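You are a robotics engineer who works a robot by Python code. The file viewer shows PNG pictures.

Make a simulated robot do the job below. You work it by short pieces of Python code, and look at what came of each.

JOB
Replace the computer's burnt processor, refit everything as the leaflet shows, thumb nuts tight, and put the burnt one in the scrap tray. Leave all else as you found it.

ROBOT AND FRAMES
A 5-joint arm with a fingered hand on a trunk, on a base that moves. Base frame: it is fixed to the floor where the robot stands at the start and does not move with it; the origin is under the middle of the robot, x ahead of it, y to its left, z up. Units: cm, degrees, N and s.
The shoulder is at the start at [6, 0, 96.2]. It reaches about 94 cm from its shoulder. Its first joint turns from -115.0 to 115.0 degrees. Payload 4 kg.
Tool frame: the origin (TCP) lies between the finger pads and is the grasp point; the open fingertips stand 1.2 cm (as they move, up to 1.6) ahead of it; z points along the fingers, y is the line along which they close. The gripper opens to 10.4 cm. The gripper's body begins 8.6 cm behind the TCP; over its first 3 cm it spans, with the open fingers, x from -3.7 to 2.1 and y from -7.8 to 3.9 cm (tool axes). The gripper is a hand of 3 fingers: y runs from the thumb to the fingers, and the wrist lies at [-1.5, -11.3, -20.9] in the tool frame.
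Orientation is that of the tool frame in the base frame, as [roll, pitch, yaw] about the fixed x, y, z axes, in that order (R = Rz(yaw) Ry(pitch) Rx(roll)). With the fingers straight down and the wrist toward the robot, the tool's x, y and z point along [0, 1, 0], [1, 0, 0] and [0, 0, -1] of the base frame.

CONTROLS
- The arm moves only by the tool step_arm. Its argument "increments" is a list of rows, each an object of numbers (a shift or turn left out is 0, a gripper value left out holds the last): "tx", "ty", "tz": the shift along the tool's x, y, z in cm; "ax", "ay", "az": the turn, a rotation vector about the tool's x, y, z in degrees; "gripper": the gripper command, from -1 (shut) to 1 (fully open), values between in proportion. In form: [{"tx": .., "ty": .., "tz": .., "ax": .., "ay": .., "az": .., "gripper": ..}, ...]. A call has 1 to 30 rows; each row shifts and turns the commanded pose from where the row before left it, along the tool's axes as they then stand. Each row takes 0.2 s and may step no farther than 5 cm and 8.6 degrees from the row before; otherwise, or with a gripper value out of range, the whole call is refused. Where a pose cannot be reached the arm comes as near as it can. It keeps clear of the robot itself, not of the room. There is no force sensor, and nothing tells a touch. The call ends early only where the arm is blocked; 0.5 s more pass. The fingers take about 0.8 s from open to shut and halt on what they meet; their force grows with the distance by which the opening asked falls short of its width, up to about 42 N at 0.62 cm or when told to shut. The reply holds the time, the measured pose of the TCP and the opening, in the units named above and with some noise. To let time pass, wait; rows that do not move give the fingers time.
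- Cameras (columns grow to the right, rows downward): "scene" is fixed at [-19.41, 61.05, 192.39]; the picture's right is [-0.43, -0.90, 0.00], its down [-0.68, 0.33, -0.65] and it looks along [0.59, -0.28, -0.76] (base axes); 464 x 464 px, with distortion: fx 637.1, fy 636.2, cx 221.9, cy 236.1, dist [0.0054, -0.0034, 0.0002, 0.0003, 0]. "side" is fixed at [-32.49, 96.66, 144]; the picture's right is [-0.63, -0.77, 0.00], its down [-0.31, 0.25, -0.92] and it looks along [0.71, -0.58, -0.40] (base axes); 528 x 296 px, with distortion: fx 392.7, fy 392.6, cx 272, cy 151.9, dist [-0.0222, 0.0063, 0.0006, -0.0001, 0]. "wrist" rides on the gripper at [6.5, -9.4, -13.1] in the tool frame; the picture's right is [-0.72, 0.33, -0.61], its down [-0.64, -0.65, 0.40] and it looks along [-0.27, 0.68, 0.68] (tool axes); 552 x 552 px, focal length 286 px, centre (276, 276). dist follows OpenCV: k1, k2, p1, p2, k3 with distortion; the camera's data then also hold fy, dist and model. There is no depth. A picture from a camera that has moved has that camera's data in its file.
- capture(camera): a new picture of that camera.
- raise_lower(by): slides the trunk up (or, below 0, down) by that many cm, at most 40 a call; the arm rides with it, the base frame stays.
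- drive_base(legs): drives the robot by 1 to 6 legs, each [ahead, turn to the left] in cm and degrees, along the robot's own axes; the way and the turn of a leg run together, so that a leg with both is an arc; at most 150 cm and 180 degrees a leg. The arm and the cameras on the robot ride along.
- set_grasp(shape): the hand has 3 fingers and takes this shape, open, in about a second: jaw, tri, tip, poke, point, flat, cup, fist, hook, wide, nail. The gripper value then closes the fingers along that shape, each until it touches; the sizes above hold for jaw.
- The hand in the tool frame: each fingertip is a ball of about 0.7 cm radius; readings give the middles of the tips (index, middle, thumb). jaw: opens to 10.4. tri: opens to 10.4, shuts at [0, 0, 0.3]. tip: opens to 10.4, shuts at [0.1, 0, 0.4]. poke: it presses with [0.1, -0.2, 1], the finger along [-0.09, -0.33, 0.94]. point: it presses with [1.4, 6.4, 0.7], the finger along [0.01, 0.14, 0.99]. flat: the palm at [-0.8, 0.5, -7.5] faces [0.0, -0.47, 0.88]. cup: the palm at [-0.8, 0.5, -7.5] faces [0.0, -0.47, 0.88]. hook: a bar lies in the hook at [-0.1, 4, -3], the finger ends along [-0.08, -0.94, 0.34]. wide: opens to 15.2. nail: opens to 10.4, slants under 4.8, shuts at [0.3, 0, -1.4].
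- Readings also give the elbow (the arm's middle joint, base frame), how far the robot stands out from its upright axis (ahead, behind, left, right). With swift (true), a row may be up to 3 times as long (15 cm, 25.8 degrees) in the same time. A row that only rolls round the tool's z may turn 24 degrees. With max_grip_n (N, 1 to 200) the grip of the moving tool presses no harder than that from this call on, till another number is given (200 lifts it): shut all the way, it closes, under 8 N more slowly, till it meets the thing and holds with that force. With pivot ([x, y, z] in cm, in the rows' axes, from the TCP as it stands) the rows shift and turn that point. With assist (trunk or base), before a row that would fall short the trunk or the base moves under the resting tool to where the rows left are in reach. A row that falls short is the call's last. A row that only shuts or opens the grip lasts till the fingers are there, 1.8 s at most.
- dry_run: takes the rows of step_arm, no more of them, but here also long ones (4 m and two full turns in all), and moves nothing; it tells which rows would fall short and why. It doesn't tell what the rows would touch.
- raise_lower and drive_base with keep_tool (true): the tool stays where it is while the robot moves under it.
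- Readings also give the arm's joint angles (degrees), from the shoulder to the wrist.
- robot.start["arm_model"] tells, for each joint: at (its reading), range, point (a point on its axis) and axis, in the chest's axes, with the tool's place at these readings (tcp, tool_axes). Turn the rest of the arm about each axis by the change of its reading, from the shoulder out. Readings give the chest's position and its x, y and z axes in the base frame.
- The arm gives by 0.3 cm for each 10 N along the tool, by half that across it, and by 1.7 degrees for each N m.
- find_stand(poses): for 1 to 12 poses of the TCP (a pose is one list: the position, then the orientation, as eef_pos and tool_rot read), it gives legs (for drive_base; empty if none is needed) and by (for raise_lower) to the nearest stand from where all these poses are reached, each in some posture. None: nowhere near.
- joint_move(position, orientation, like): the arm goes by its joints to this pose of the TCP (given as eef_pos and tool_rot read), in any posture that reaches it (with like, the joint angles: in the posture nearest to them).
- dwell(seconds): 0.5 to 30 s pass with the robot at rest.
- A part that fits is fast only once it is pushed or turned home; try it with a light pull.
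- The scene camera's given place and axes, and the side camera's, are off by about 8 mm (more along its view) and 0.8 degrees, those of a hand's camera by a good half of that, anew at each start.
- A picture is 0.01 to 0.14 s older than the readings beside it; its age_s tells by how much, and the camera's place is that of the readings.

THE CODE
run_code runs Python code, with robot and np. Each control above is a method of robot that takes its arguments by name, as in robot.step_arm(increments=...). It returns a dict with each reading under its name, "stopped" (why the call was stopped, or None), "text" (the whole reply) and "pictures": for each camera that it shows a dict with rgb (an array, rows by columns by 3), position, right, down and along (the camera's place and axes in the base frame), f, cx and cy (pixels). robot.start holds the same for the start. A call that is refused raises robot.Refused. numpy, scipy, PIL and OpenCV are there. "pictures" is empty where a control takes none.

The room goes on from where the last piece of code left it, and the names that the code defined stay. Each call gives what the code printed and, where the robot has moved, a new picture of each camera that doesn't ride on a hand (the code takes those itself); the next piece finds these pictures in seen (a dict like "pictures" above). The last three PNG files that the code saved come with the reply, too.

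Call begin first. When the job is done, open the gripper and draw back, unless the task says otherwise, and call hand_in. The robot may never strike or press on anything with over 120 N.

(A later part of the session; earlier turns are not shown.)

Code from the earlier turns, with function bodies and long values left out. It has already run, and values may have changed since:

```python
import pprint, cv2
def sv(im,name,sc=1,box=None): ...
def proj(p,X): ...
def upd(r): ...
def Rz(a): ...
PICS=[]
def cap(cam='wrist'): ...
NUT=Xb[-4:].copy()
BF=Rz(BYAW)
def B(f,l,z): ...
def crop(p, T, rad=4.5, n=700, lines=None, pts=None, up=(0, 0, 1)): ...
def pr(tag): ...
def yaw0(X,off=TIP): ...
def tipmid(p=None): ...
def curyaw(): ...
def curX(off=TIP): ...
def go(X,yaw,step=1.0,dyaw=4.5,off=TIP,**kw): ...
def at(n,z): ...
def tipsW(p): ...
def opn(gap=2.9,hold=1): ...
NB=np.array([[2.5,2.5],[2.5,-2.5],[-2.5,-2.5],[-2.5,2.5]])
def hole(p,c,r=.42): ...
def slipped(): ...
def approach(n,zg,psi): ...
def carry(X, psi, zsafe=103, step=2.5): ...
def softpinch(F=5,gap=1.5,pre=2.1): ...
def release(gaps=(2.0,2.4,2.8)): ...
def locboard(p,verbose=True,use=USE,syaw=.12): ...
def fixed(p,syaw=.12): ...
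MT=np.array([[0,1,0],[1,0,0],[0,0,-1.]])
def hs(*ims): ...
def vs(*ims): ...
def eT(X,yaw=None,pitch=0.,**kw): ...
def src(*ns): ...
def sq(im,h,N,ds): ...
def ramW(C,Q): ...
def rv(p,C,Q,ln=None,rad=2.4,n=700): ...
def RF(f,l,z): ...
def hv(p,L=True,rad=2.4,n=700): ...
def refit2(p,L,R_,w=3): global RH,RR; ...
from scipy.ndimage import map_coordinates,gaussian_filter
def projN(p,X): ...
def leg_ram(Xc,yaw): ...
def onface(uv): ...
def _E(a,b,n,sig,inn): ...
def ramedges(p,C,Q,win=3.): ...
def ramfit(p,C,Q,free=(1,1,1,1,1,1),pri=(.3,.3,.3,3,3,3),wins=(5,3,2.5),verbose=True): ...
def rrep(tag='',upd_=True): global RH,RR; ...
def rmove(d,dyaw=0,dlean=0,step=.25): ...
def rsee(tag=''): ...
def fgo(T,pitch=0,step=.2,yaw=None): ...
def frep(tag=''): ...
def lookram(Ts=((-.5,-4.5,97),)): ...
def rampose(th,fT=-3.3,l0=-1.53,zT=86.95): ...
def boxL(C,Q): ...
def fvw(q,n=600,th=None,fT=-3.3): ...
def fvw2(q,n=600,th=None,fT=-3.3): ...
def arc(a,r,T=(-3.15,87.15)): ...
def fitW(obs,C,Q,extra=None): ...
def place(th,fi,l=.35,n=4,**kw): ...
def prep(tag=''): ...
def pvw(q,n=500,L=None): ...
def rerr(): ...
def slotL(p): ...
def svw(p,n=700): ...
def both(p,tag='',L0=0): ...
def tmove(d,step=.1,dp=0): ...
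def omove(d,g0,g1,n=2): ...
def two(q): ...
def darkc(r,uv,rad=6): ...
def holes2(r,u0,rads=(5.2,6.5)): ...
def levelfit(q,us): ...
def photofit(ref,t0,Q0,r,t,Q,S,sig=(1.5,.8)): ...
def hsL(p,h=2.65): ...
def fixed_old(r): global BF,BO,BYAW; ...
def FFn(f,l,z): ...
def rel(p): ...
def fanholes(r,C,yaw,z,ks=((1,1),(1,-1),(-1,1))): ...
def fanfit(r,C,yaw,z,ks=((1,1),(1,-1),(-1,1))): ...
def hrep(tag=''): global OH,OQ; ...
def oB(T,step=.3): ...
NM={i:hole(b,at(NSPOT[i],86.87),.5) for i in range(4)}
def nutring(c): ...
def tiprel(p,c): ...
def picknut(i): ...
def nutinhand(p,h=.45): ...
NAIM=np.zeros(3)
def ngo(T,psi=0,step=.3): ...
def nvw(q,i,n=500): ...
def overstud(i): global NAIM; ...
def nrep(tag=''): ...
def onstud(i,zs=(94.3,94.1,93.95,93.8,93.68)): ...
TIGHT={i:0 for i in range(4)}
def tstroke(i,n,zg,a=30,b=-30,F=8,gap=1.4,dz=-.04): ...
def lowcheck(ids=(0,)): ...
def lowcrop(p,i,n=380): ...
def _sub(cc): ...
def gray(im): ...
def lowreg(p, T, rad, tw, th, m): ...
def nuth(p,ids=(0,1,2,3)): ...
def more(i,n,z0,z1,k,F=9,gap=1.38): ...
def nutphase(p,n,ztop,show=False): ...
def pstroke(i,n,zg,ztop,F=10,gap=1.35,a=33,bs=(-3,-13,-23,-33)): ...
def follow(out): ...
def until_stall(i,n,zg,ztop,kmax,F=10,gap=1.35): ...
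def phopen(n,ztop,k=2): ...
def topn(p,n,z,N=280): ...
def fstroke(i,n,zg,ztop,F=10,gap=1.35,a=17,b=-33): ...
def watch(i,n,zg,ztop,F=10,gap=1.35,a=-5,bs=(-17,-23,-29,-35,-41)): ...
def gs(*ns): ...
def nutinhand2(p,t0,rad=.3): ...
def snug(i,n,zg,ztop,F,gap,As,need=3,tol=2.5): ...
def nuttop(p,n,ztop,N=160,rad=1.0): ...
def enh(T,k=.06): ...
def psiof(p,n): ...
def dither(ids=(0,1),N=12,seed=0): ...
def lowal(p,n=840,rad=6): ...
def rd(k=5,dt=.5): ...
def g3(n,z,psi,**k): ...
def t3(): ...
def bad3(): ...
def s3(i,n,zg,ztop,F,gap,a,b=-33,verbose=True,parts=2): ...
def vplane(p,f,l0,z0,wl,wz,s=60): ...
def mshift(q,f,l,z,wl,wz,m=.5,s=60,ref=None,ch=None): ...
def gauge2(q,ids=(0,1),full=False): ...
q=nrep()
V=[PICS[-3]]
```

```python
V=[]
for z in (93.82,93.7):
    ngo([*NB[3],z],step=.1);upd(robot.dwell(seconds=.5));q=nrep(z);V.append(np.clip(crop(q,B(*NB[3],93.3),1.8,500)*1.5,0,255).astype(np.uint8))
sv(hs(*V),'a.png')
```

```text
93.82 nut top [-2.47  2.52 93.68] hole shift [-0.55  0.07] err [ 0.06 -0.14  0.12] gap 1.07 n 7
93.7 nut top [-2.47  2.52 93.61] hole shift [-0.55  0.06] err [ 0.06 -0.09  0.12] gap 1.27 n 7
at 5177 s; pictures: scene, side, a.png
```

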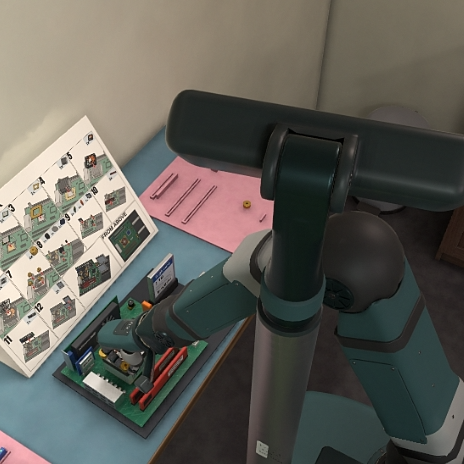

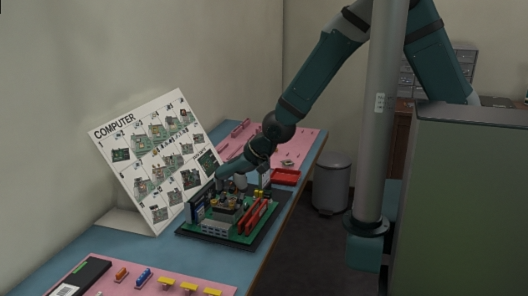

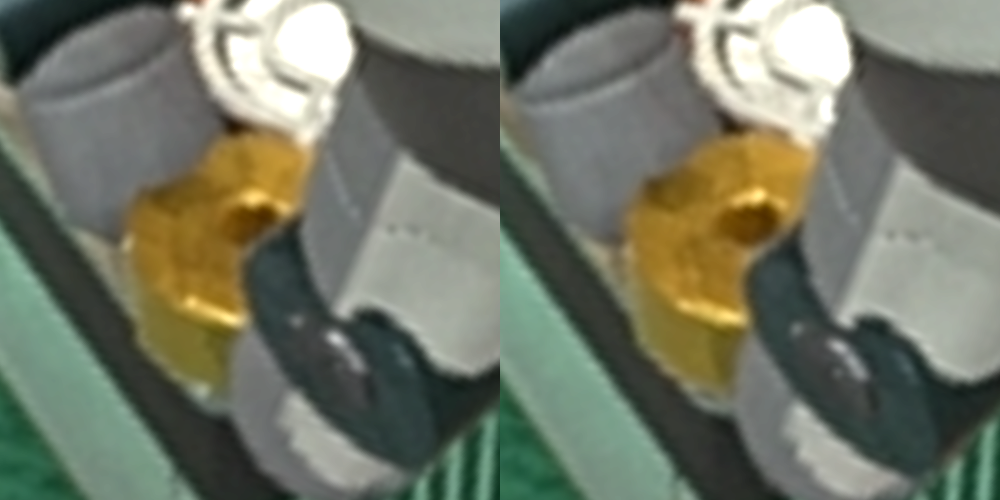

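```python
xs=np.array([locboard(r,False)[0] for r in PICS[-7:]]);SHF=xs.mean(0)[:3];print(SHF)
ngo([*NB[3],93.68],-15,step=.1);pr('turned')
release((1.9,2.3,2.7));a=cap();print(hole(fixed(a),B(*NB[3],93.55),.36)-B(*NB[3],93.55));a=fixed(a)
im=lowcheck((3,));print(gauge2(fixed(lowcheck.p),(0,1,3),True))
sv(hs(crop(a,B(*NB[3],93.3),2.2,403),lowal(lowcheck.p)[:403]),'a.png')
```

```text
[-0.05  0.04  0.23]
turned 1.12 1.28 [-0.11, 1.28, 0.4] [-0.07, -1.4, 0.33] 5177.9
[0.02 0.01 0.  ]
(array([-0.04, -0.05,  0.25], dtype=float32), [[0.0, 0.01, 0.91], [-0.0, 0.02, 0.98]])
at 5187 s; pictures: scene, side, a.png
```

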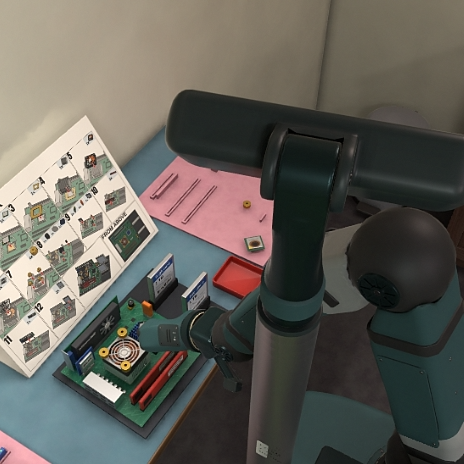

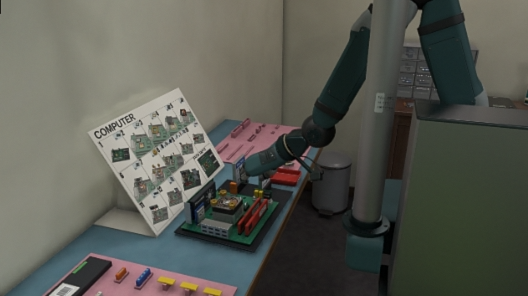

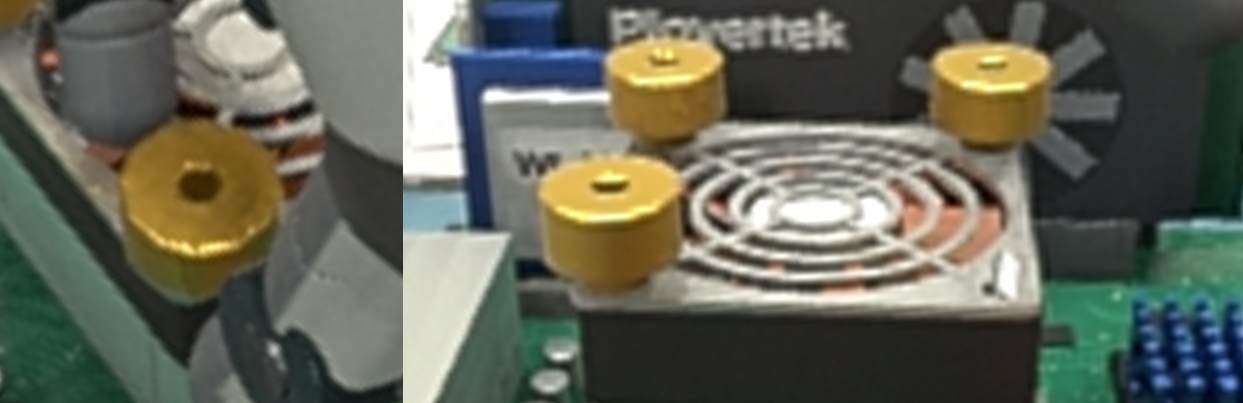

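```python
n3=NUT[3]+np.r_[SHF[:2]*.7,0];TIGHT[3]=15
def g2(ids): 
    im=lowcheck(ids);g=gauge2(fixed(lowcheck.p),ids);print('gauge2',ids,g);return lowal(lowcheck.p)
go(B(-2.5,-5,100),yaw0(NUT[2]),step=1.5);approach(n3,93.35,20)
for k in range(3): p=tstroke(3,n3,93.33,20,-20,F=6,gap=1.45,dz=-.1)
for k in range(4): p=tstroke(3,n3,93.3,30,-30,F=8,gap=1.45,dz=-.08)
im=g2((0,1,3));sv(hs(crop(p,n3,2.2,im.shape[0]),im),'a.png')
```

```text
55 gap 1.53 1.2 dx 0.0 -0.05 e [ 0.07 -0.14  0.19]
95 gap 1.36 1.36 dx 0.02 0.02 e [0.14 0.1  0.15]
135 gap 1.49 1.34 dx 0.16 0.04 e [ 0.11 -0.03  0.15]
195 gap 1.32 1.32 dx 0.0 -0.09 e [ 0.06 -0.03  0.23]
255 gap 1.36 1.41 dx -0.03 -0.02 e [ 0.09 -0.08  0.05]
315 gap 1.29 1.29 dx -0.09 -0.15 e [ 0.06 -0.14  0.16]
375 gap 1.24 1.32 dx -0.04 0.03 e [ 0.17 -0.09  0.02]
gauge2 (0, 1, 3) [-0.04 -0.05  0.21]
at 5257 s; pictures: scene, side, a.png
```

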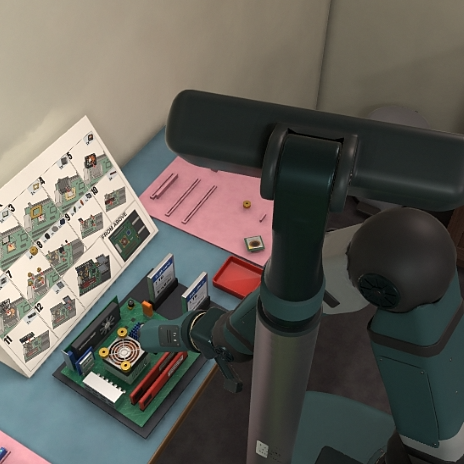

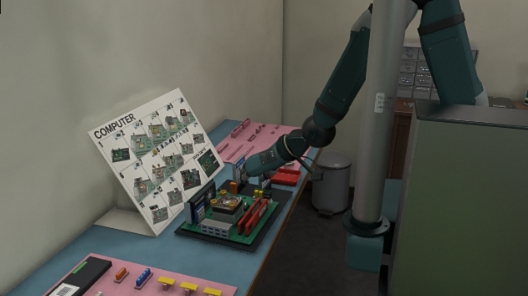

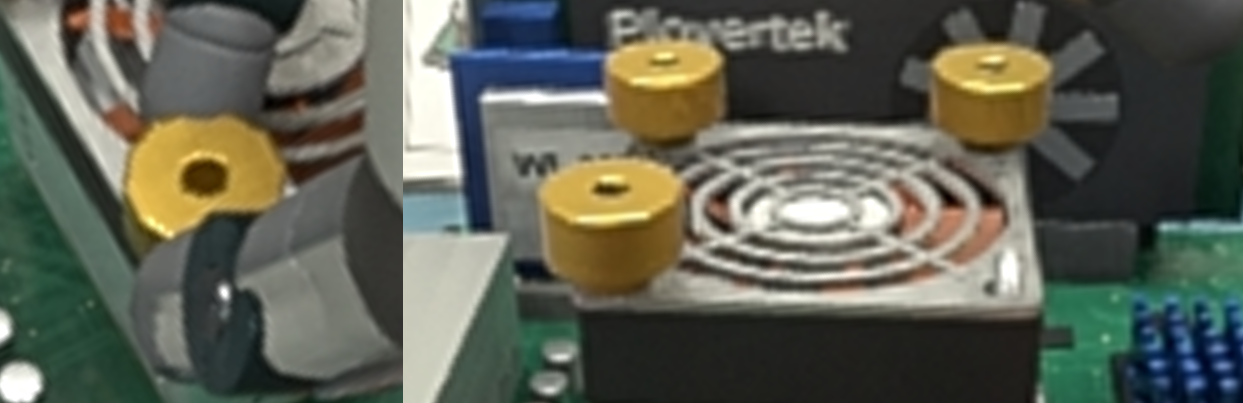

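```python
n3=n3+BF@np.array([-.04,.04,0])
def more2(i,n,z0,z1,k,ids,F=9,gap=1.38):
    go(B(-2.5,-5,100),yaw0(NUT[2]),step=1.5);approach(n,z0,33)
    for j in range(k): tstroke(i,n,z0+(z1-z0)*j/max(1,k-1),33,-33,F=F,gap=gap,dz=-.02)
    return g2(ids)
sv(more2(3,n3,93.25,93.15,12,(0,1,3)),'a.png')
```

```text
441 gap 1.41 1.28 dx 0.07 -0.03 e [ 0.12 -0.08  0.21]
507 gap 1.45 1.42 dx 0.13 0.17 e [ 0.08 -0.11  0.19]
573 gap 1.33 1.31 dx 0.01 0.06 e [ 0.17 -0.02  0.16]
639 gap 1.6 1.5 dx 0.02 0.04 e [ 0.2  -0.05  0.15]
705 gap 1.49 1.17 dx -0.05 -0.01 e [ 0.14 -0.01  0.16]
771 gap 1.26 1.3 dx 0.14 0.08 e [ 0.11 -0.07  0.21]
837 gap 1.02 1.42 dx 0.03 0.0 e [0.17 0.07 0.12]
903 gap 1.4 1.56 dx 0.12 -0.06 e [0.15 0.11 0.08]
969 gap 1.32 1.25 dx 0.02 0.01 e [0.01 0.03 0.05]
1035 gap 1.39 1.31 dx -0.1 -0.02 e [ 0.11 -0.05  0.17]
1101 gap 1.04 1.23 dx 0.14 0.09 e [ 0.16 -0.05  0.01]
1167 gap 1.37 1.43 dx 0.25 -0.09 e [ 0.1  -0.02  0.06]
gauge2 (0, 1, 3) [-0.03 -0.04  0.13]
at 5385 s; pictures: scene, side, a.png
```

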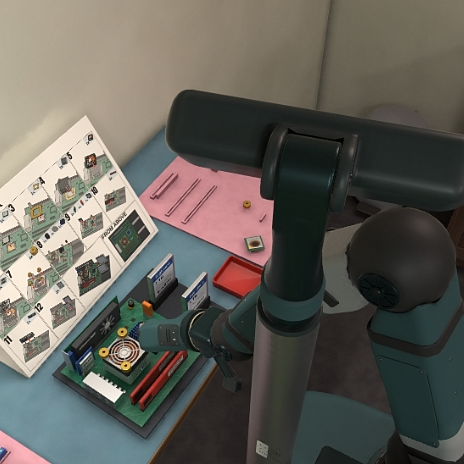

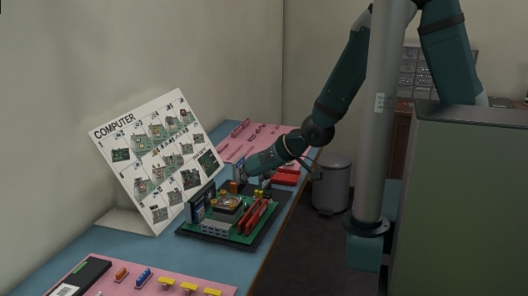

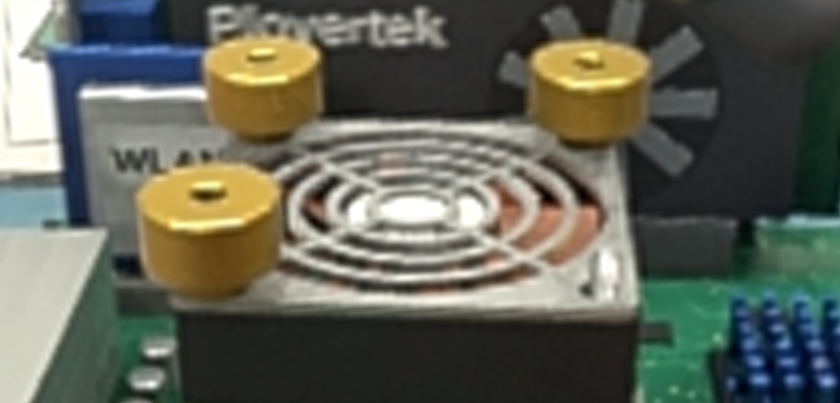

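```python
n3=n3+BF@np.array([.1,-.03,0])
sv(more2(3,n3,93.15,93.05,13,(0,1,3)),'a.png')
```

```text
1233 gap 1.13 1.42 dx -0.02 -0.13 e [ 0.03 -0.02  0.23]
1299 gap 1.31 1.33 dx 0.08 0.17 e [-0.04  0.08  0.14]
1365 gap 1.34 1.34 dx 0.04 0.04 e [0.03 0.1  0.29]
1431 gap 1.42 1.35 dx -0.01 0.09 e [0.01 0.02 0.14]
1497 gap 1.33 1.33 dx -0.09 -0.06 e [0.04 0.02 0.2 ]
1563 gap 1.24 1.33 dx -0.09 -0.07 e [0.04 0.04 0.19]
1629 gap 1.5 1.35 dx 0.01 0.15 e [-0.01 -0.    0.17]
1695 gap 1.15 1.3 dx 0.11 0.12 e [ 0.08 -0.04  0.15]
1761 gap 1.34 1.29 dx 0.18 0.05 e [ 0.12 -0.01  0.13]
1827 gap 1.35 1.35 dx 0.03 0.03 e [-0.03 -0.08  0.2 ]
1893 gap 1.33 1.39 dx 0.06 -0.07 e [0.09 0.1  0.13]
1959 gap 1.19 1.37 dx -0.12 0.04 e [ 0.06 -0.09  0.17]
2025 gap 1.29 1.59 dx 0.08 -0.1 e [ 0.12 -0.09  0.17]
gauge2 (0, 1, 3) [-0.05 -0.04  0.03]
at 5526 s; pictures: scene, side, a.png
```

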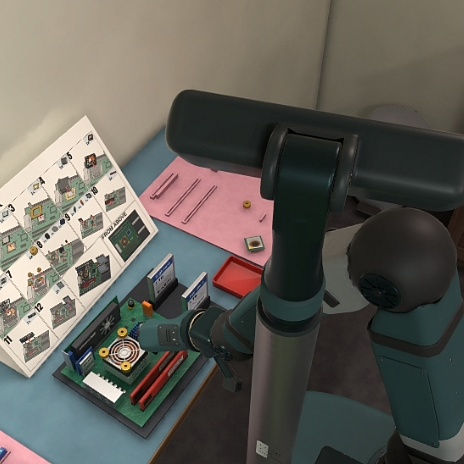

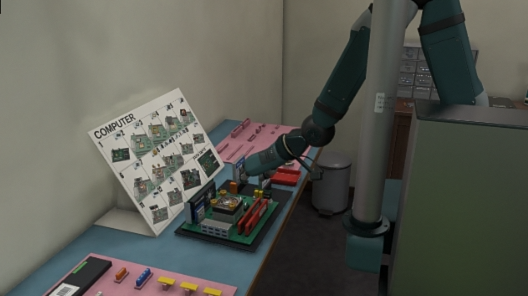

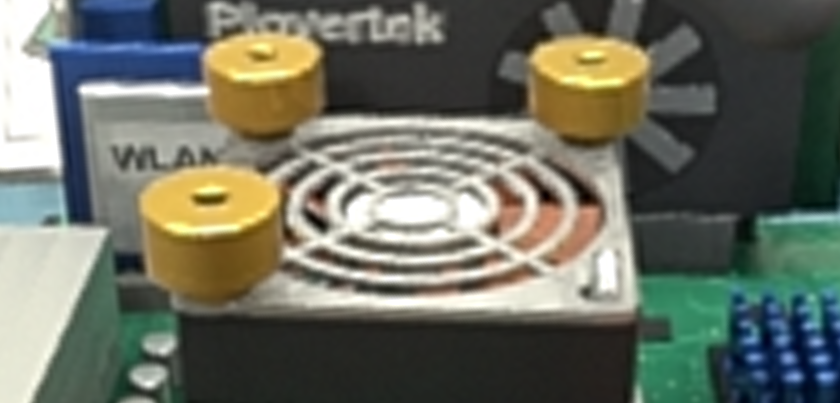

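```python
go(B(-2.5,-5,100),yaw0(NUT[2]),step=1.5);approach(n3,93.05,33)
for k in range(4): tstroke(3,n3,93.05,33,-33,F=9,gap=1.38,dz=-.02)
ok,p=snug(3,n3,93.02,93.5,10,1.35,(17,17,17,17,17,17,17,17,17),need=2)
sv(g2((0,1,3)),'a.png')
```

```text
2091 gap 1.35 1.34 dx 0.15 0.04 e [ 0.01 -0.09  0.16]
2157 gap 1.15 0.85 dx 0.1 0.02 e [ 0.06 -0.12  0.1 ]
2223 gap 1.38 1.25 dx 0.03 -0.17 e [0.09 0.07 0.1 ]
2289 gap 1.2 1.41 dx 0.1 0.21 e [-0.01  0.11  0.08]
2339 b -33 phase 29.9 0.005 gap0 1.3 dx0 0.05 [(-0.11, 1.46), (0.13, 1.11)]
2389 b -33 phase 12.6 0.01 gap0 1.36 dx0 0.11 [(-0.02, 1.15), (0.03, 1.35)]
2439 b -33 phase 3.9 0.01 gap0 1.03 dx0 0.19 [(0.12, 1.06), (0.29, 1.2)]
2489 b -33 phase 13.2 0.016 gap0 1.24 dx0 0.14 [(0.21, 1.13), (0.18, 1.21)]
2539 b -33 phase 29.6 0.008 gap0 1.32 dx0 0.01 [(0.34, 1.34), (-0.12, 1.19)]
2589 b -33 phase 1.6 0.006 gap0 1.33 dx0 -0.12 [(0.13, 1.24), (0.11, 1.45)]
2639 b -33 phase 12.9 0.004 gap0 1.27 dx0 0.06 [(0.13, 1.29), (0.26, 1.29)]
2689 b -33 phase 17.9 0.007 gap0 1.42 dx0 0.08 [(0.19, 1.3), (0.12, 1.24)]
2739 b -33 phase 12.1 0.008 gap0 1.38 dx0 0.12 [(-0.01, 1.41), (0.01, 1.29)]
gauge2 (0, 1, 3) [-0.06 -0.04 -0.  ]
at 5668 s; pictures: scene, side, a.png
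```

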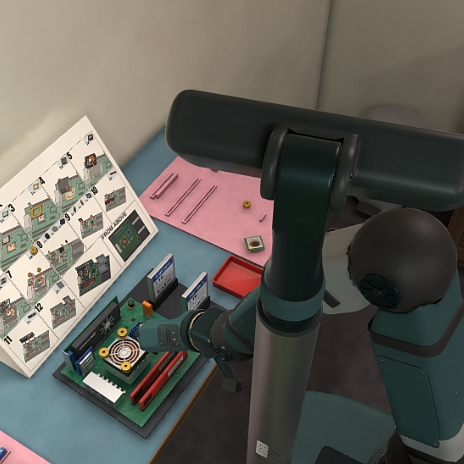

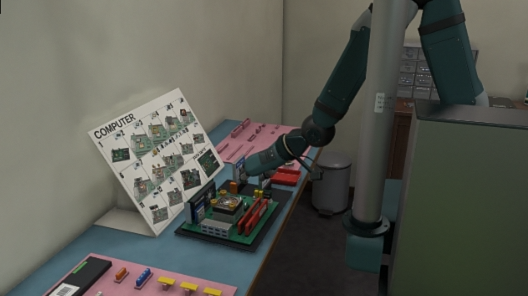

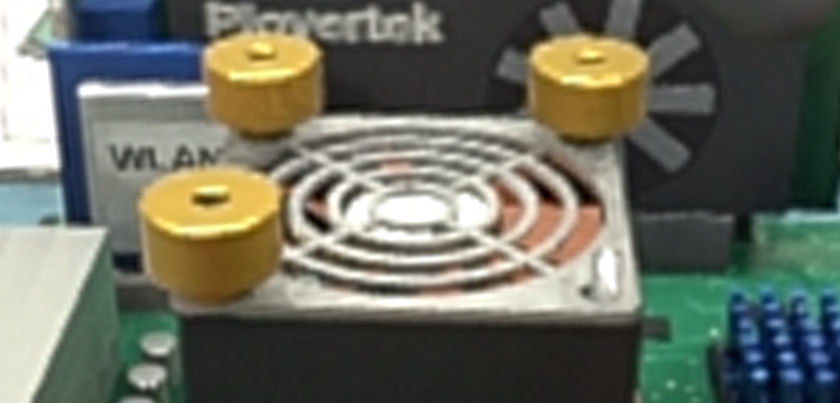

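```python
go(B(-2.5,-5,100),yaw0(NUT[2]),step=1.5);approach(n3,93.02,17)
try: ok,p=snug(3,n3,93.02,93.48,14,1.3,(15,10,15,5,15,10,15,5,15,10),need=3)
except RuntimeError as e: print(e)
p=PICS[-1];im=g2((0,1,3));sv(hs(crop(p,n3,1.8,im.shape[0]),im),'a.png')
```

```text
2787 b -33 phase 0.2 0.008 gap0 1.22 dx0 0.01 [(0.14, 1.17), (0.07, 1.14)]
2830 b -33 phase 8.9 0.017 gap0 1.15 dx0 0.15 [(0.36, 1.07), (0.25, 1.1)]
2878 b -33 phase 9.7 0.007 gap0 1.21 dx0 0.14 [(0.15, 1.24), (0.43, 1.2)]
2916 b -33 phase 8.7 0.011 gap0 1.32 dx0 0.04 [(0.22, 1.29), (0.08, 1.37)]
2964 b -33 phase 5.7 0.004 gap0 1.31 dx0 0.23 [(0.07, 1.28), (0.24, 1.18)]
3007 b -33 phase 4.7 0.005 gap0 0.92 dx0 0.02 [(0.11, 1.07), (0.11, 1.07)]
3055 b -33 phase 15.5 0.009 gap0 1.29 dx0 0.09 [(0.07, 1.24), (0.11, 1.24)]
3093 b -33 phase 12.6 0.015 gap0 1.23 dx0 0.23 [(-0.12, 1.06), (-0.04, 1.14)]
3141 b -33 phase 12.5 0.011 gap0 1.19 dx0 0.25 [(0.22, 1.3), (0.03, 1.19)]
3184 b -33 phase 5.9 0.005 gap0 1.49 dx0 0.04 [(0.04, 1.49), (0.04, 1.49)]
gauge2 (0, 1, 3) [-0.03 -0.04  0.02]
at 5777 s; pictures: scene, side, a.png
```

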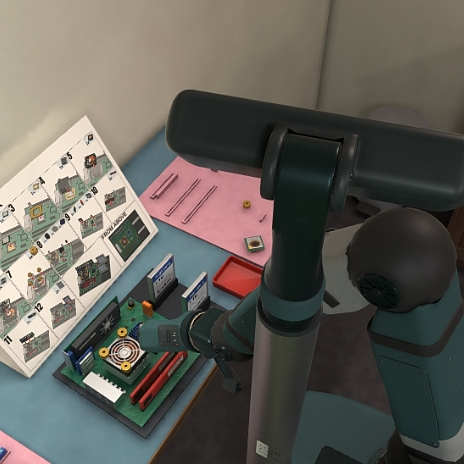

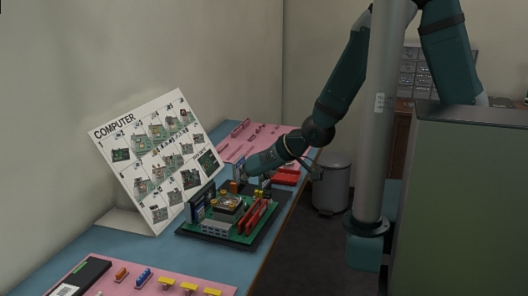

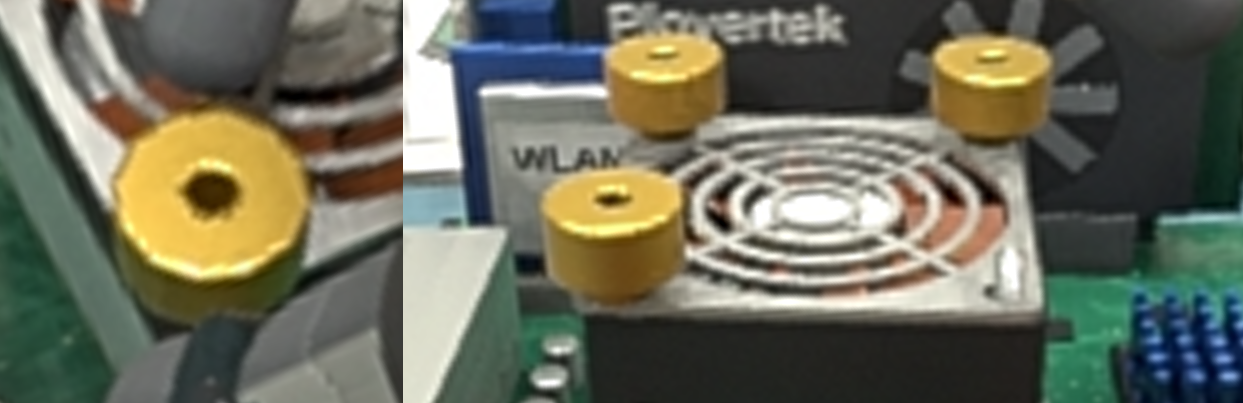

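```python
Q169=fixed_old(PICS[169])
def g3gauge(q):
    a=mshift(q,7,.85,92.1,1.1,.55,ref=Q169);b=mshift(q,7,-4.75,90.7,.6,1.4,ref=Q169);roll=(a[1]-b[1])/5.6
    st=mshift(q,-2.5,-2.5,92.65,.4,.35,m=.25,ref=Q169);nn=mshift(q,-2.5,2.5,93.35,1.05,.55,ch='Y',ref=Q169)
    n0_=mshift(q,2.5,2.5,93.35,1.05,.55,ch='Y',ref=Q169)
    return np.array([nn[1]-st[1]-roll*5,nn[1]-(b[1]+roll*7.95),st[1]-(b[1]+roll*2),n0_[1]-(b[1]+roll*7.95),st[2]])
np.set_printoptions(precision=3,suppress=True)
for j in (118,141,169,202,236,237): print(j,g3gauge(fixed_old(PICS[j])),gauge2(fixed_old(PICS[j]),(0,1,2,3)))
o=dither((0,),10,1)
o=np.array([g3gauge(fixed(r)) for r in dither.ps]);print(o.mean(0),o.std(0))
o=np.array([gauge2(fixed(r),(0,1,3)) for r in dither.ps]);print(o.mean(0),o.std(0))
sv(vs(np.clip(vplane(Q169,-2.5,0,92.6,4,1.4,150),0,255).astype(np.uint8),np.clip(np.mean([vplane(fixed(r),-2.5,0,92.6,4,1.4,150) for r in dither.ps[:1]],0),0,255).astype(np.uint8)),'a.png')
```

```text
118 [-0.024 -0.138 -0.112 -0.002  0.261] [ 0.005 -0.009  0.131  0.014]
141 [-0.103 -0.13  -0.027 -0.001  0.27 ] [ 0.007 -0.02   0.208  0.018]
169 [-0.  0.  0.  0.  1.] [ 0.005 -0.017 -0.149  0.144]
202 [0.127 0.15  0.024 0.012 0.963] [-0.022 -0.022 -0.114  0.249]
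236 [-0.325 -0.296  0.033 -0.033  0.937] [-0.023  0.199 -0.08  -0.165]
237 [-0.33  -0.299  0.035 -0.025  0.939] [-0.016  0.206 -0.085 -0.167]
gauge mean [0.824] se [0.005]
[-0.08  -0.116 -0.035 -0.029  0.95 ] [0.012 0.014 0.011 0.014 0.012]
[-0.033 -0.029  0.019] [0.013 0.007 0.015]
at 5786 s; pictures: scene, side, a.png
```

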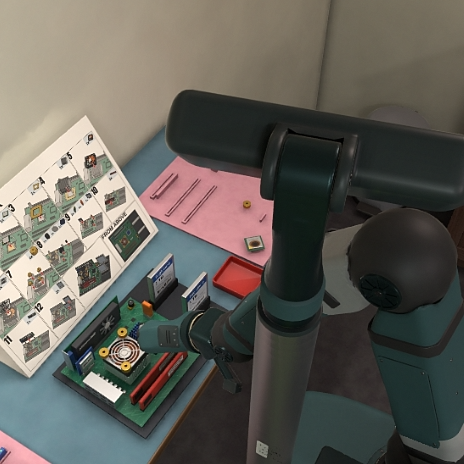

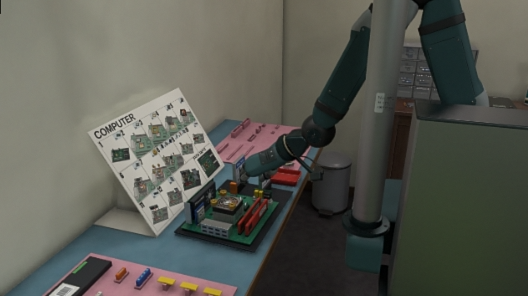

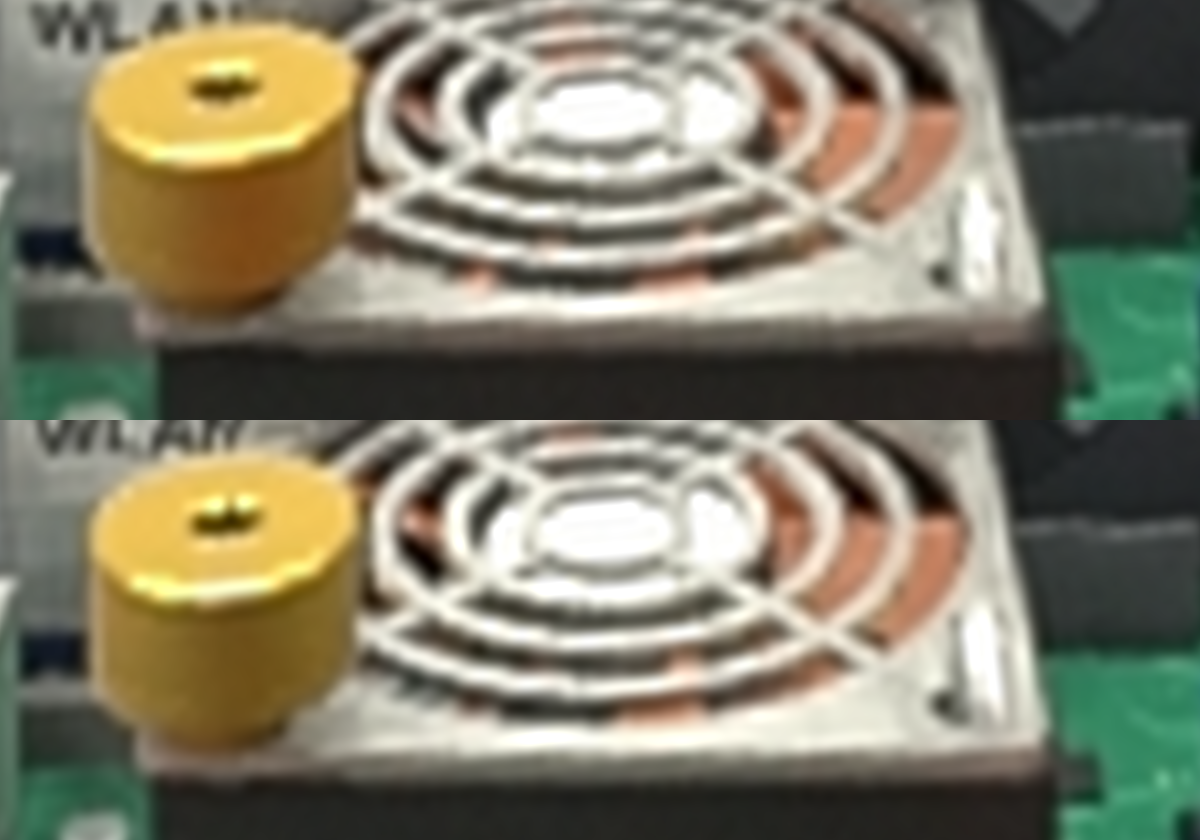

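```python
def openpics(n,j0,j1):
    L_=[]
    for j in range(j0,j1):
        r=PICS[j]
        if 'tool' not in r: continue
        if np.linalg.norm(tipmid(r)-at(n,93.1))<.6:
            t=tipsW(r);d=t[0]-t[2];ps_=(np.degrees(np.arctan2(d[1],d[0]))-yaw0(n)+180)%360-180
            if ps_<-29 and np.linalg.norm(d)>3.6 and not(L_ and L_[-1]==j-1): L_.append(j)
    return L_
def nuttopc(p,n,ztop,N=270,rad=1.1):
    c=hole(p,at(n,ztop),.36);xs=np.linspace(-rad,rad,N);XX,YY=np.meshgrid(xs,-xs)
    uv=proj(p,c+np.c_[XX.ravel(),YY.ravel(),0*XX.ravel()])
    return np.clip(np.dstack([map_coordinates(p['rgb'][...,k].astype(float),uv.T[::-1],order=3).reshape(N,N) for k in range(3)]),0,255).astype(np.uint8)
js=openpics(n3,len(PICS)-90,len(PICS));print(js)
ims=[nuttopc(PICS[j],n3,93.48) for j in js[-18:]]
while len(ims)%6: ims.append(0*ims[0])
sv(vs(*[hs(*ims[k:k+6]) for k in range(0,len(ims),6)]),'a.png')
```

```text
[2090, 2093, 2096, 2099, 2102, 2105, 2108, 2111, 2114, 2119, 2122, 2125, 2128, 2131, 2134, 2137, 2140, 2143, 2146]
at 5786 s; pictures: a.png
```

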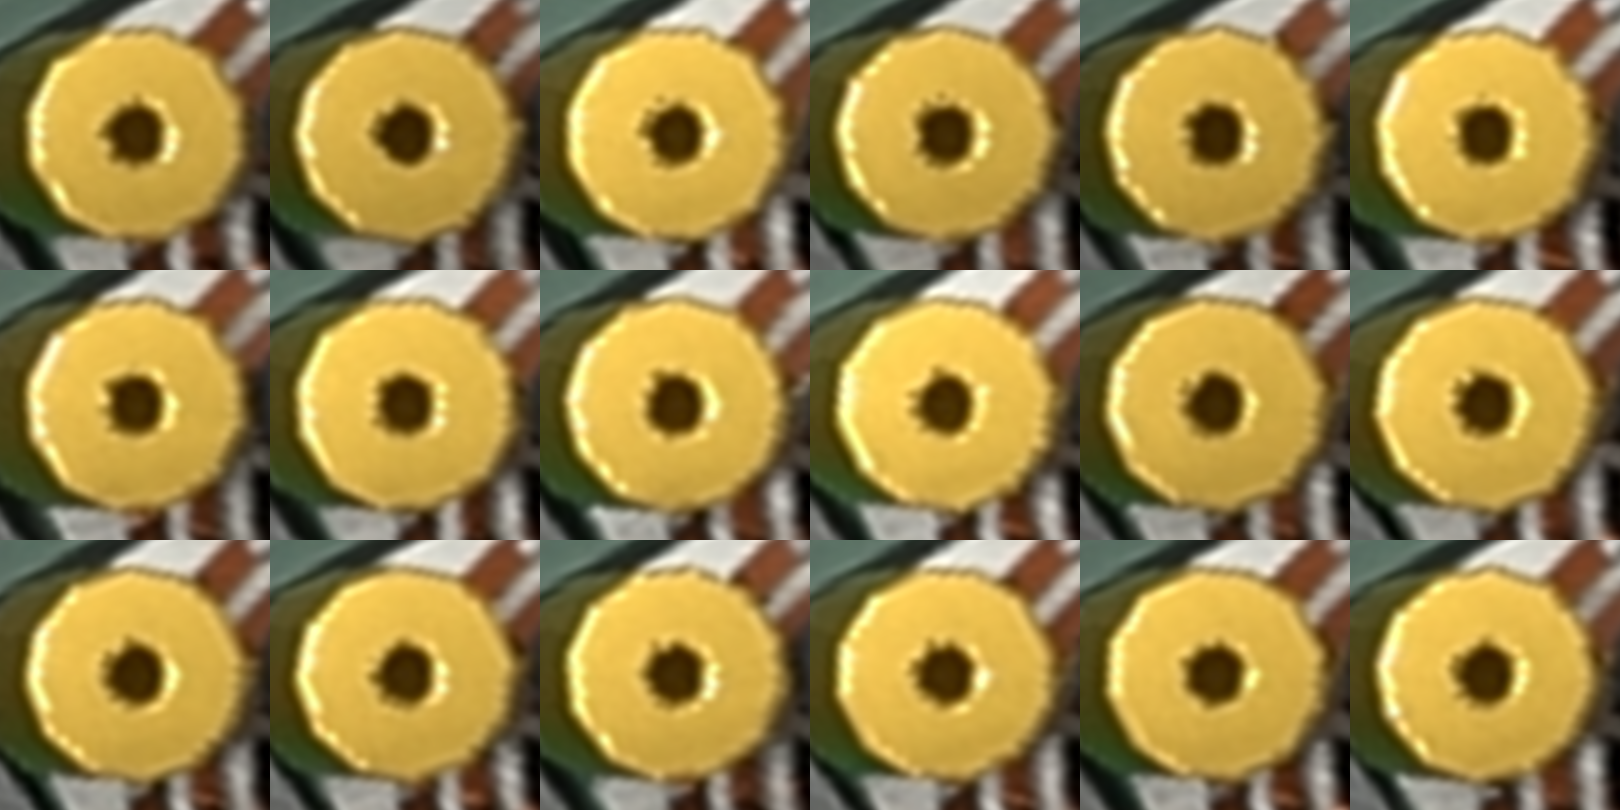

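```python
def hplane(p,z,f0,l0,wf,wl,s=60):
    ls=np.arange(wl,-wl,-1/s)+l0;fs=np.arange(wf,-wf,-1/s)+f0;LL,FF=np.meshgrid(ls,fs)
    O=B(0,0,z);P=O+LL.ravel()[:,None]*(B(0,1,z)-O)+FF.ravel()[:,None]*(B(1,0,z)-O)
    uv=proj(p,P);return np.dstack([map_coordinates(p['rgb'][...,c].astype(np.float32),uv.T[::-1],order=3).reshape(LL.shape) for c in range(3)])
def gal(q):
    a=mshift(q,7,.85,92.1,1.1,.55);b=mshift(q,7,-4.75,90.7,.6,1.4);q=dict(q);q['position']=q['position']-BF@np.array([0,(a[0]+b[0])/2,(a[1]+b[1])/2]);return q
sets={'orig':[fixed_old(PICS[j]) for j in(92,118,141)],'nonut':[fixed(PICS[j]) for j in(1464,1465)],'n0tight':[fixed(PICS[j]) for j in(1688,1689,1711,1712)],'n1mid':[fixed(PICS[j]) for j in(1749,1750,1787,1788)],'n1tight':[fixed(PICS[j]) for j in range(1917,1929,2)],'now':[fixed(r) for r in dither.ps[::2]]}
for k,qs in sets.items():
    sets[k]=qs=[gal(q) for q in qs]
    o=np.array([[mshift(q,f,l,z,wl,wz,m=.25)[:2] for f,l,z,wl,wz in((1.6,.9,91.85,.7,.3),(1.6,-.9,91.85,.7,.3),(0,0,91.85,1,.35),(-1.7,0,91.85,.9,.3),(-3,0,91.7,1.2,.25))] for q in qs])
    print(k,'dl',o.mean(0)[:,0],'dz',o.mean(0)[:,1])
sv(vs(*[hs(*[np.clip(np.mean([vplane(q,2.5,0,92.5,4.2,1.5,100) for q in sets[k]],0)*1.1,0,255).astype(np.uint8) for k in kk]) for kk in(('orig','nonut'),('n0tight','n1mid'),('n1tight','now'))]),'a.png')
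```

```text
orig dl [ 0.008 -0.001  0.009  0.002  0.1  ] dz [-0.001  0.001 -0.004 -0.    -0.003]
nonut dl [-0.025 -0.037  0.023 -0.021 -0.174] dz [ 0.019  0.019  0.004  0.009 -0.006]
n0tight dl [ 0.002  0.002  0.004  0.093 -0.091] dz [0.041 0.084 0.1   0.157 0.182]
n1mid dl [ 0.    -0.004 -0.005  0.052 -0.042] dz [0.022 0.048 0.079 0.136 0.161]
n1tight dl [-0.017 -0.016  0.005 -0.008  0.026] dz [ 0.001 -0.004  0.068  0.125  0.176]
now dl [-0.007 -0.011  0.007 -0.009 -0.024] dz [-0.023 -0.022 -0.01   0.003  0.005]
at 5786 s; pictures: a.png
```

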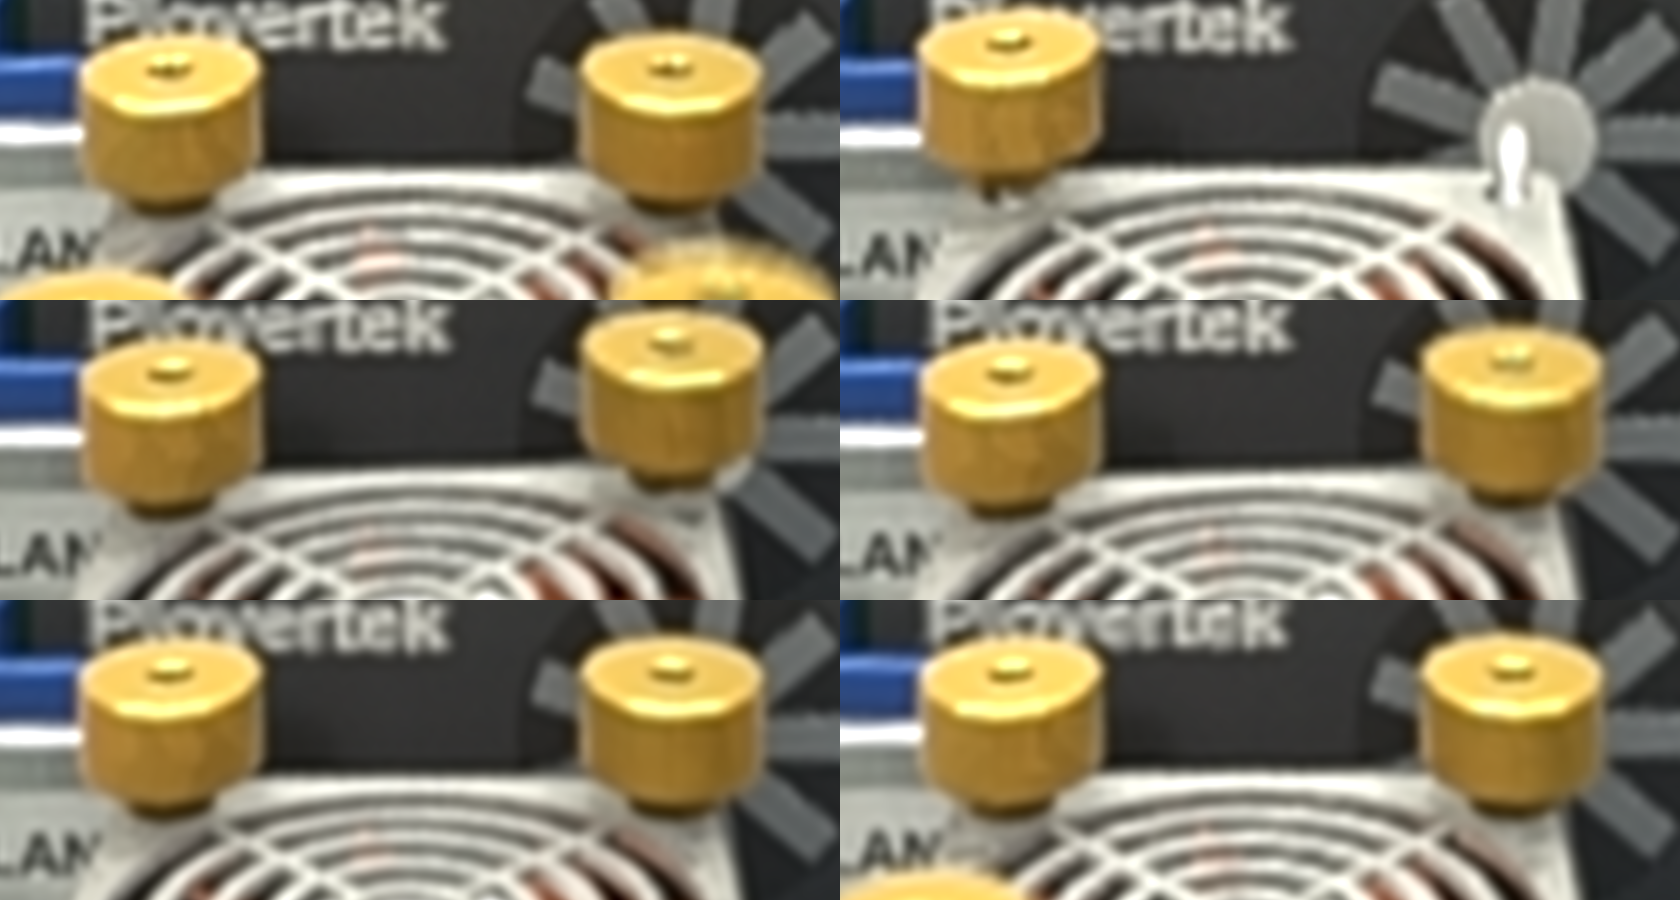

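```python
np.set_printoptions(precision=2,suppress=True)
go(B(-2.5,-5,100.5),yaw0(NUT[2]),step=1.5);opn(2.9,2)
carry(at(NM[2],93),0,zsafe=101)
p=picknut(2);upd(robot.dwell(seconds=1));p=cap();c=hole(p,at(picknut.c,87.04),.4);print(tiprel(p,c))
sv(hs(crop(p,at(picknut.c,86.8),3,500,pts=tipsW(p)),cv2.resize(p['rgb'],(500,500))),'a.png')
```

```text
shift [-0.05 -0.    0.  ]
87.2 [[1.97, 0.07, 0.31], [-2.32, -0.0, 0.38]] [ 0.11 -0.04  0.  ]
86.45 [[2.15, 0.07, -0.43], [-2.19, 0.05, -0.32]] [0.14 0.   0.  ]
86.45 [[2.16, -0.03, -0.37], [-2.26, -0.09, -0.28]] [ 0.17 -0.04  0.  ]
[[2.23, -0.11, -0.53], [-2.09, -0.22, -0.5]]
at 5802 s; pictures: scene, side, a.png
```

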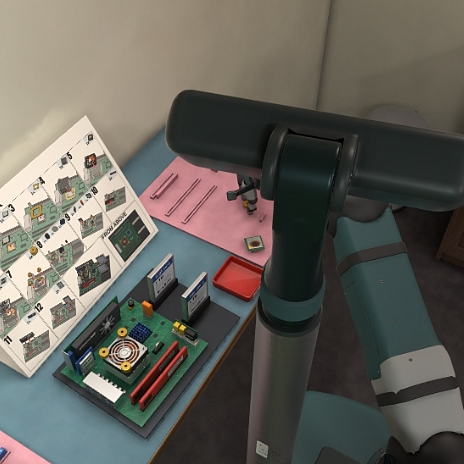

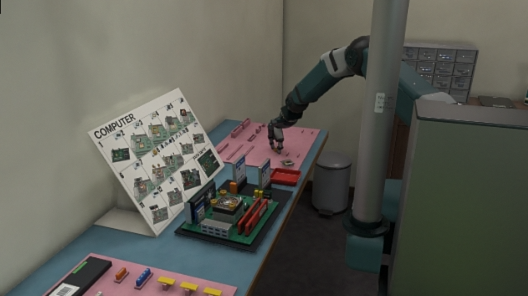

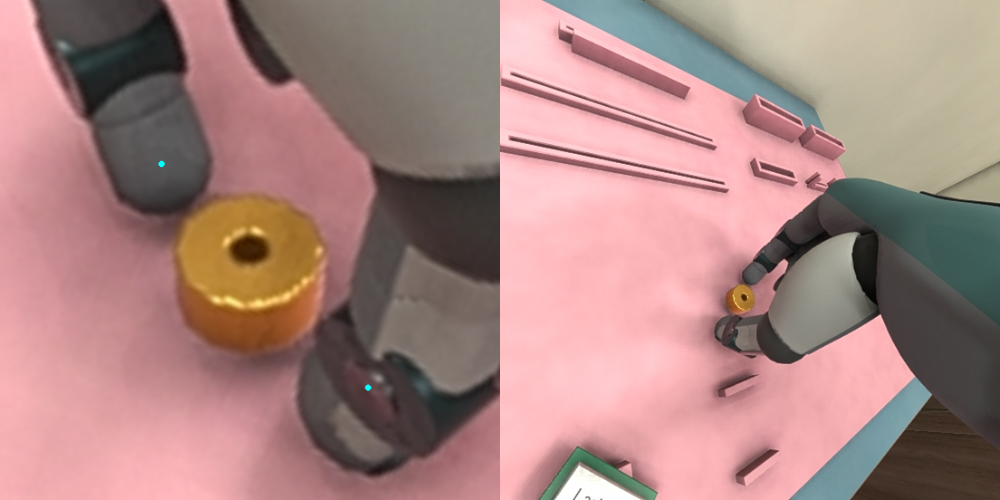

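```python
y=curyaw();go(curX()+Rz(y)@[-.06,.1,0],y,step=.1);softpinch(8,1.35);assert not slipped()
a=cap();eT(curX()+[0,0,2],y,vup=.25);upd(robot.dwell(seconds=1));p=cap();pr('up')
O=[nutinhand2(r,MT@np.array([-.04,.03,.2])) for r in(a,p)]
sv(hs(*[crop(r,tipmid(r)+[0,0,.3],2.4,450,lines=nutring(o[1]),pts=tipsW(r)[::2]) for r,o in zip((a,p),O)]),'a.png')
```

```text
pinch 2.18 1.31 [0.11, 1.29, 0.26] [0.01, -1.42, 0.21] 5805.6
up 2.18 1.32 [0.08, 1.3, 0.21] [0.01, -1.42, 0.21] 5808.9
nut top centre in hand [-0.07  0.07  0.26] above tips 0.49
nut top centre in hand [-0.06  0.04  0.18] above tips 0.39
at 5809 s; pictures: scene, side, a.png
```

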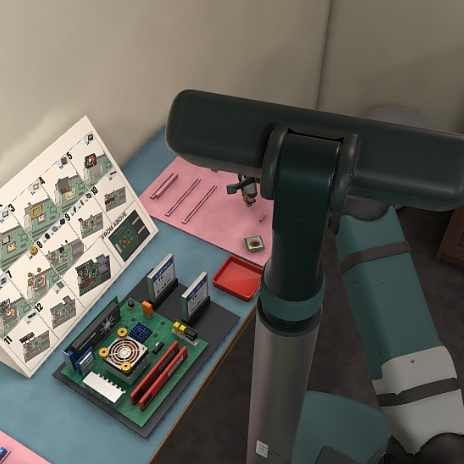

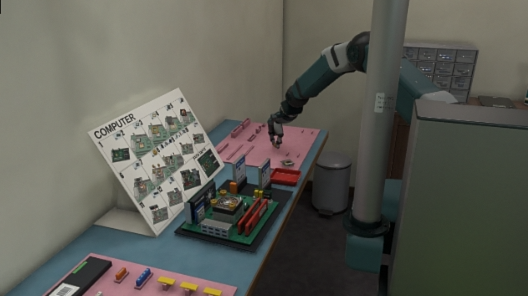

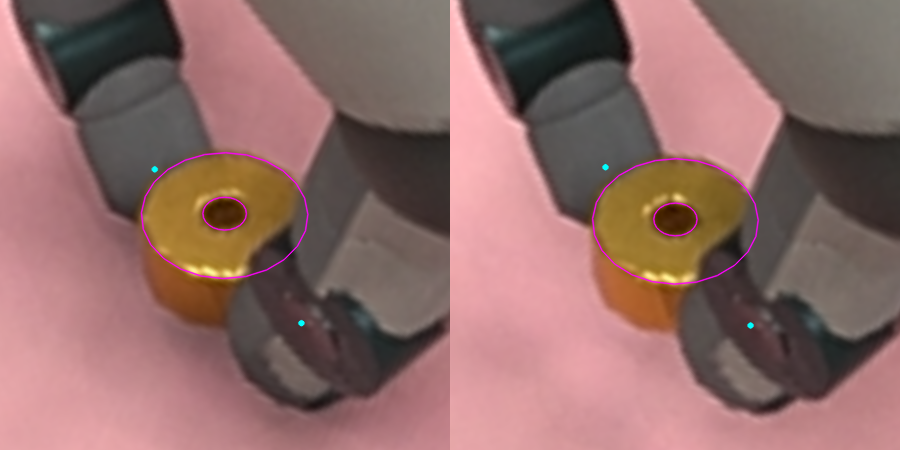

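```python
NH=MT@np.array([-.05,.045,.2])
eT(at(curX(),92),curyaw(),vup=.6)
V=overstud(2);sv(hs(*V),'a.png')
```

```text
95.4 nut top [-2.54 -2.56 95.34] hole shift [-0.03  0.06] err [-0.02 -0.07 -0.03] gap 1.33 n 7
94.9 nut top [-2.38 -2.5  94.85] hole shift [-0.12  0.05] err [ 0.09 -0.07  0.01] gap 1.3 n 8
94.55 nut top [-2.5  -2.49 94.57] hole shift [-0.11  0.05] err [ 0.06 -0.04  0.1 ] gap 1.3 n 8
at 5824 s; pictures: scene, side, a.png
```

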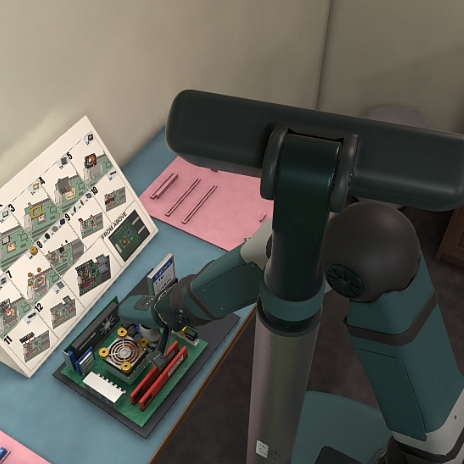

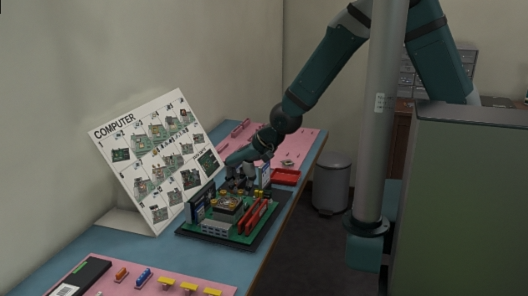

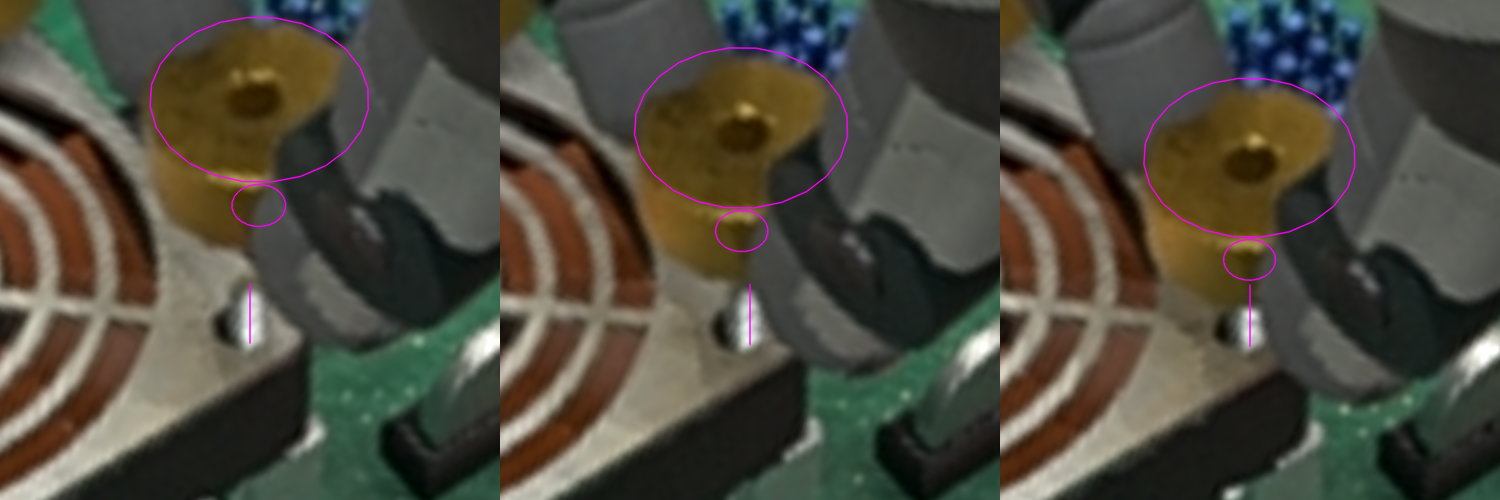

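```python
NH=MT@np.array([-.06,.055,.12]);NAIM[:2]+=[0,.02];V=[]
for z in (94.3,94.1,93.95,93.8,93.66):
    ngo([*NB[2],z],step=.1);upd(robot.dwell(seconds=.5));q=nrep(z);V.append(np.clip(crop(q,B(*NB[2],93.3),1.8,380)*1.5,0,255).astype(np.uint8))
    if nrep.e[2]>.27: break
sv(hs(*V[-4:]),'a.png')
```

```text
94.3 nut top [-2.5  -2.48 94.31] hole shift [0.03 0.02] err [ 0.09 -0.04  0.17] gap 1.37 n 8
94.1 nut top [-2.44 -2.48 94.04] hole shift [0.03 0.01] err [ 0.09 -0.03  0.11] gap 1.37 n 8
93.95 nut top [-2.55 -2.47 93.92] hole shift [0.04 0.02] err [ 0.01 -0.06  0.09] gap 1.37 n 8
93.8 nut top [-2.54 -2.47 93.8 ] hole shift [0.04 0.01] err [ 0.03 -0.01  0.16] gap 1.37 n 8
93.66 nut top [-2.53 -2.52 93.57] hole shift [0.06 0.01] err [ 0.05 -0.02  0.  ] gap 1.37 n 7
at 5830 s; pictures: scene, side, a.png
```

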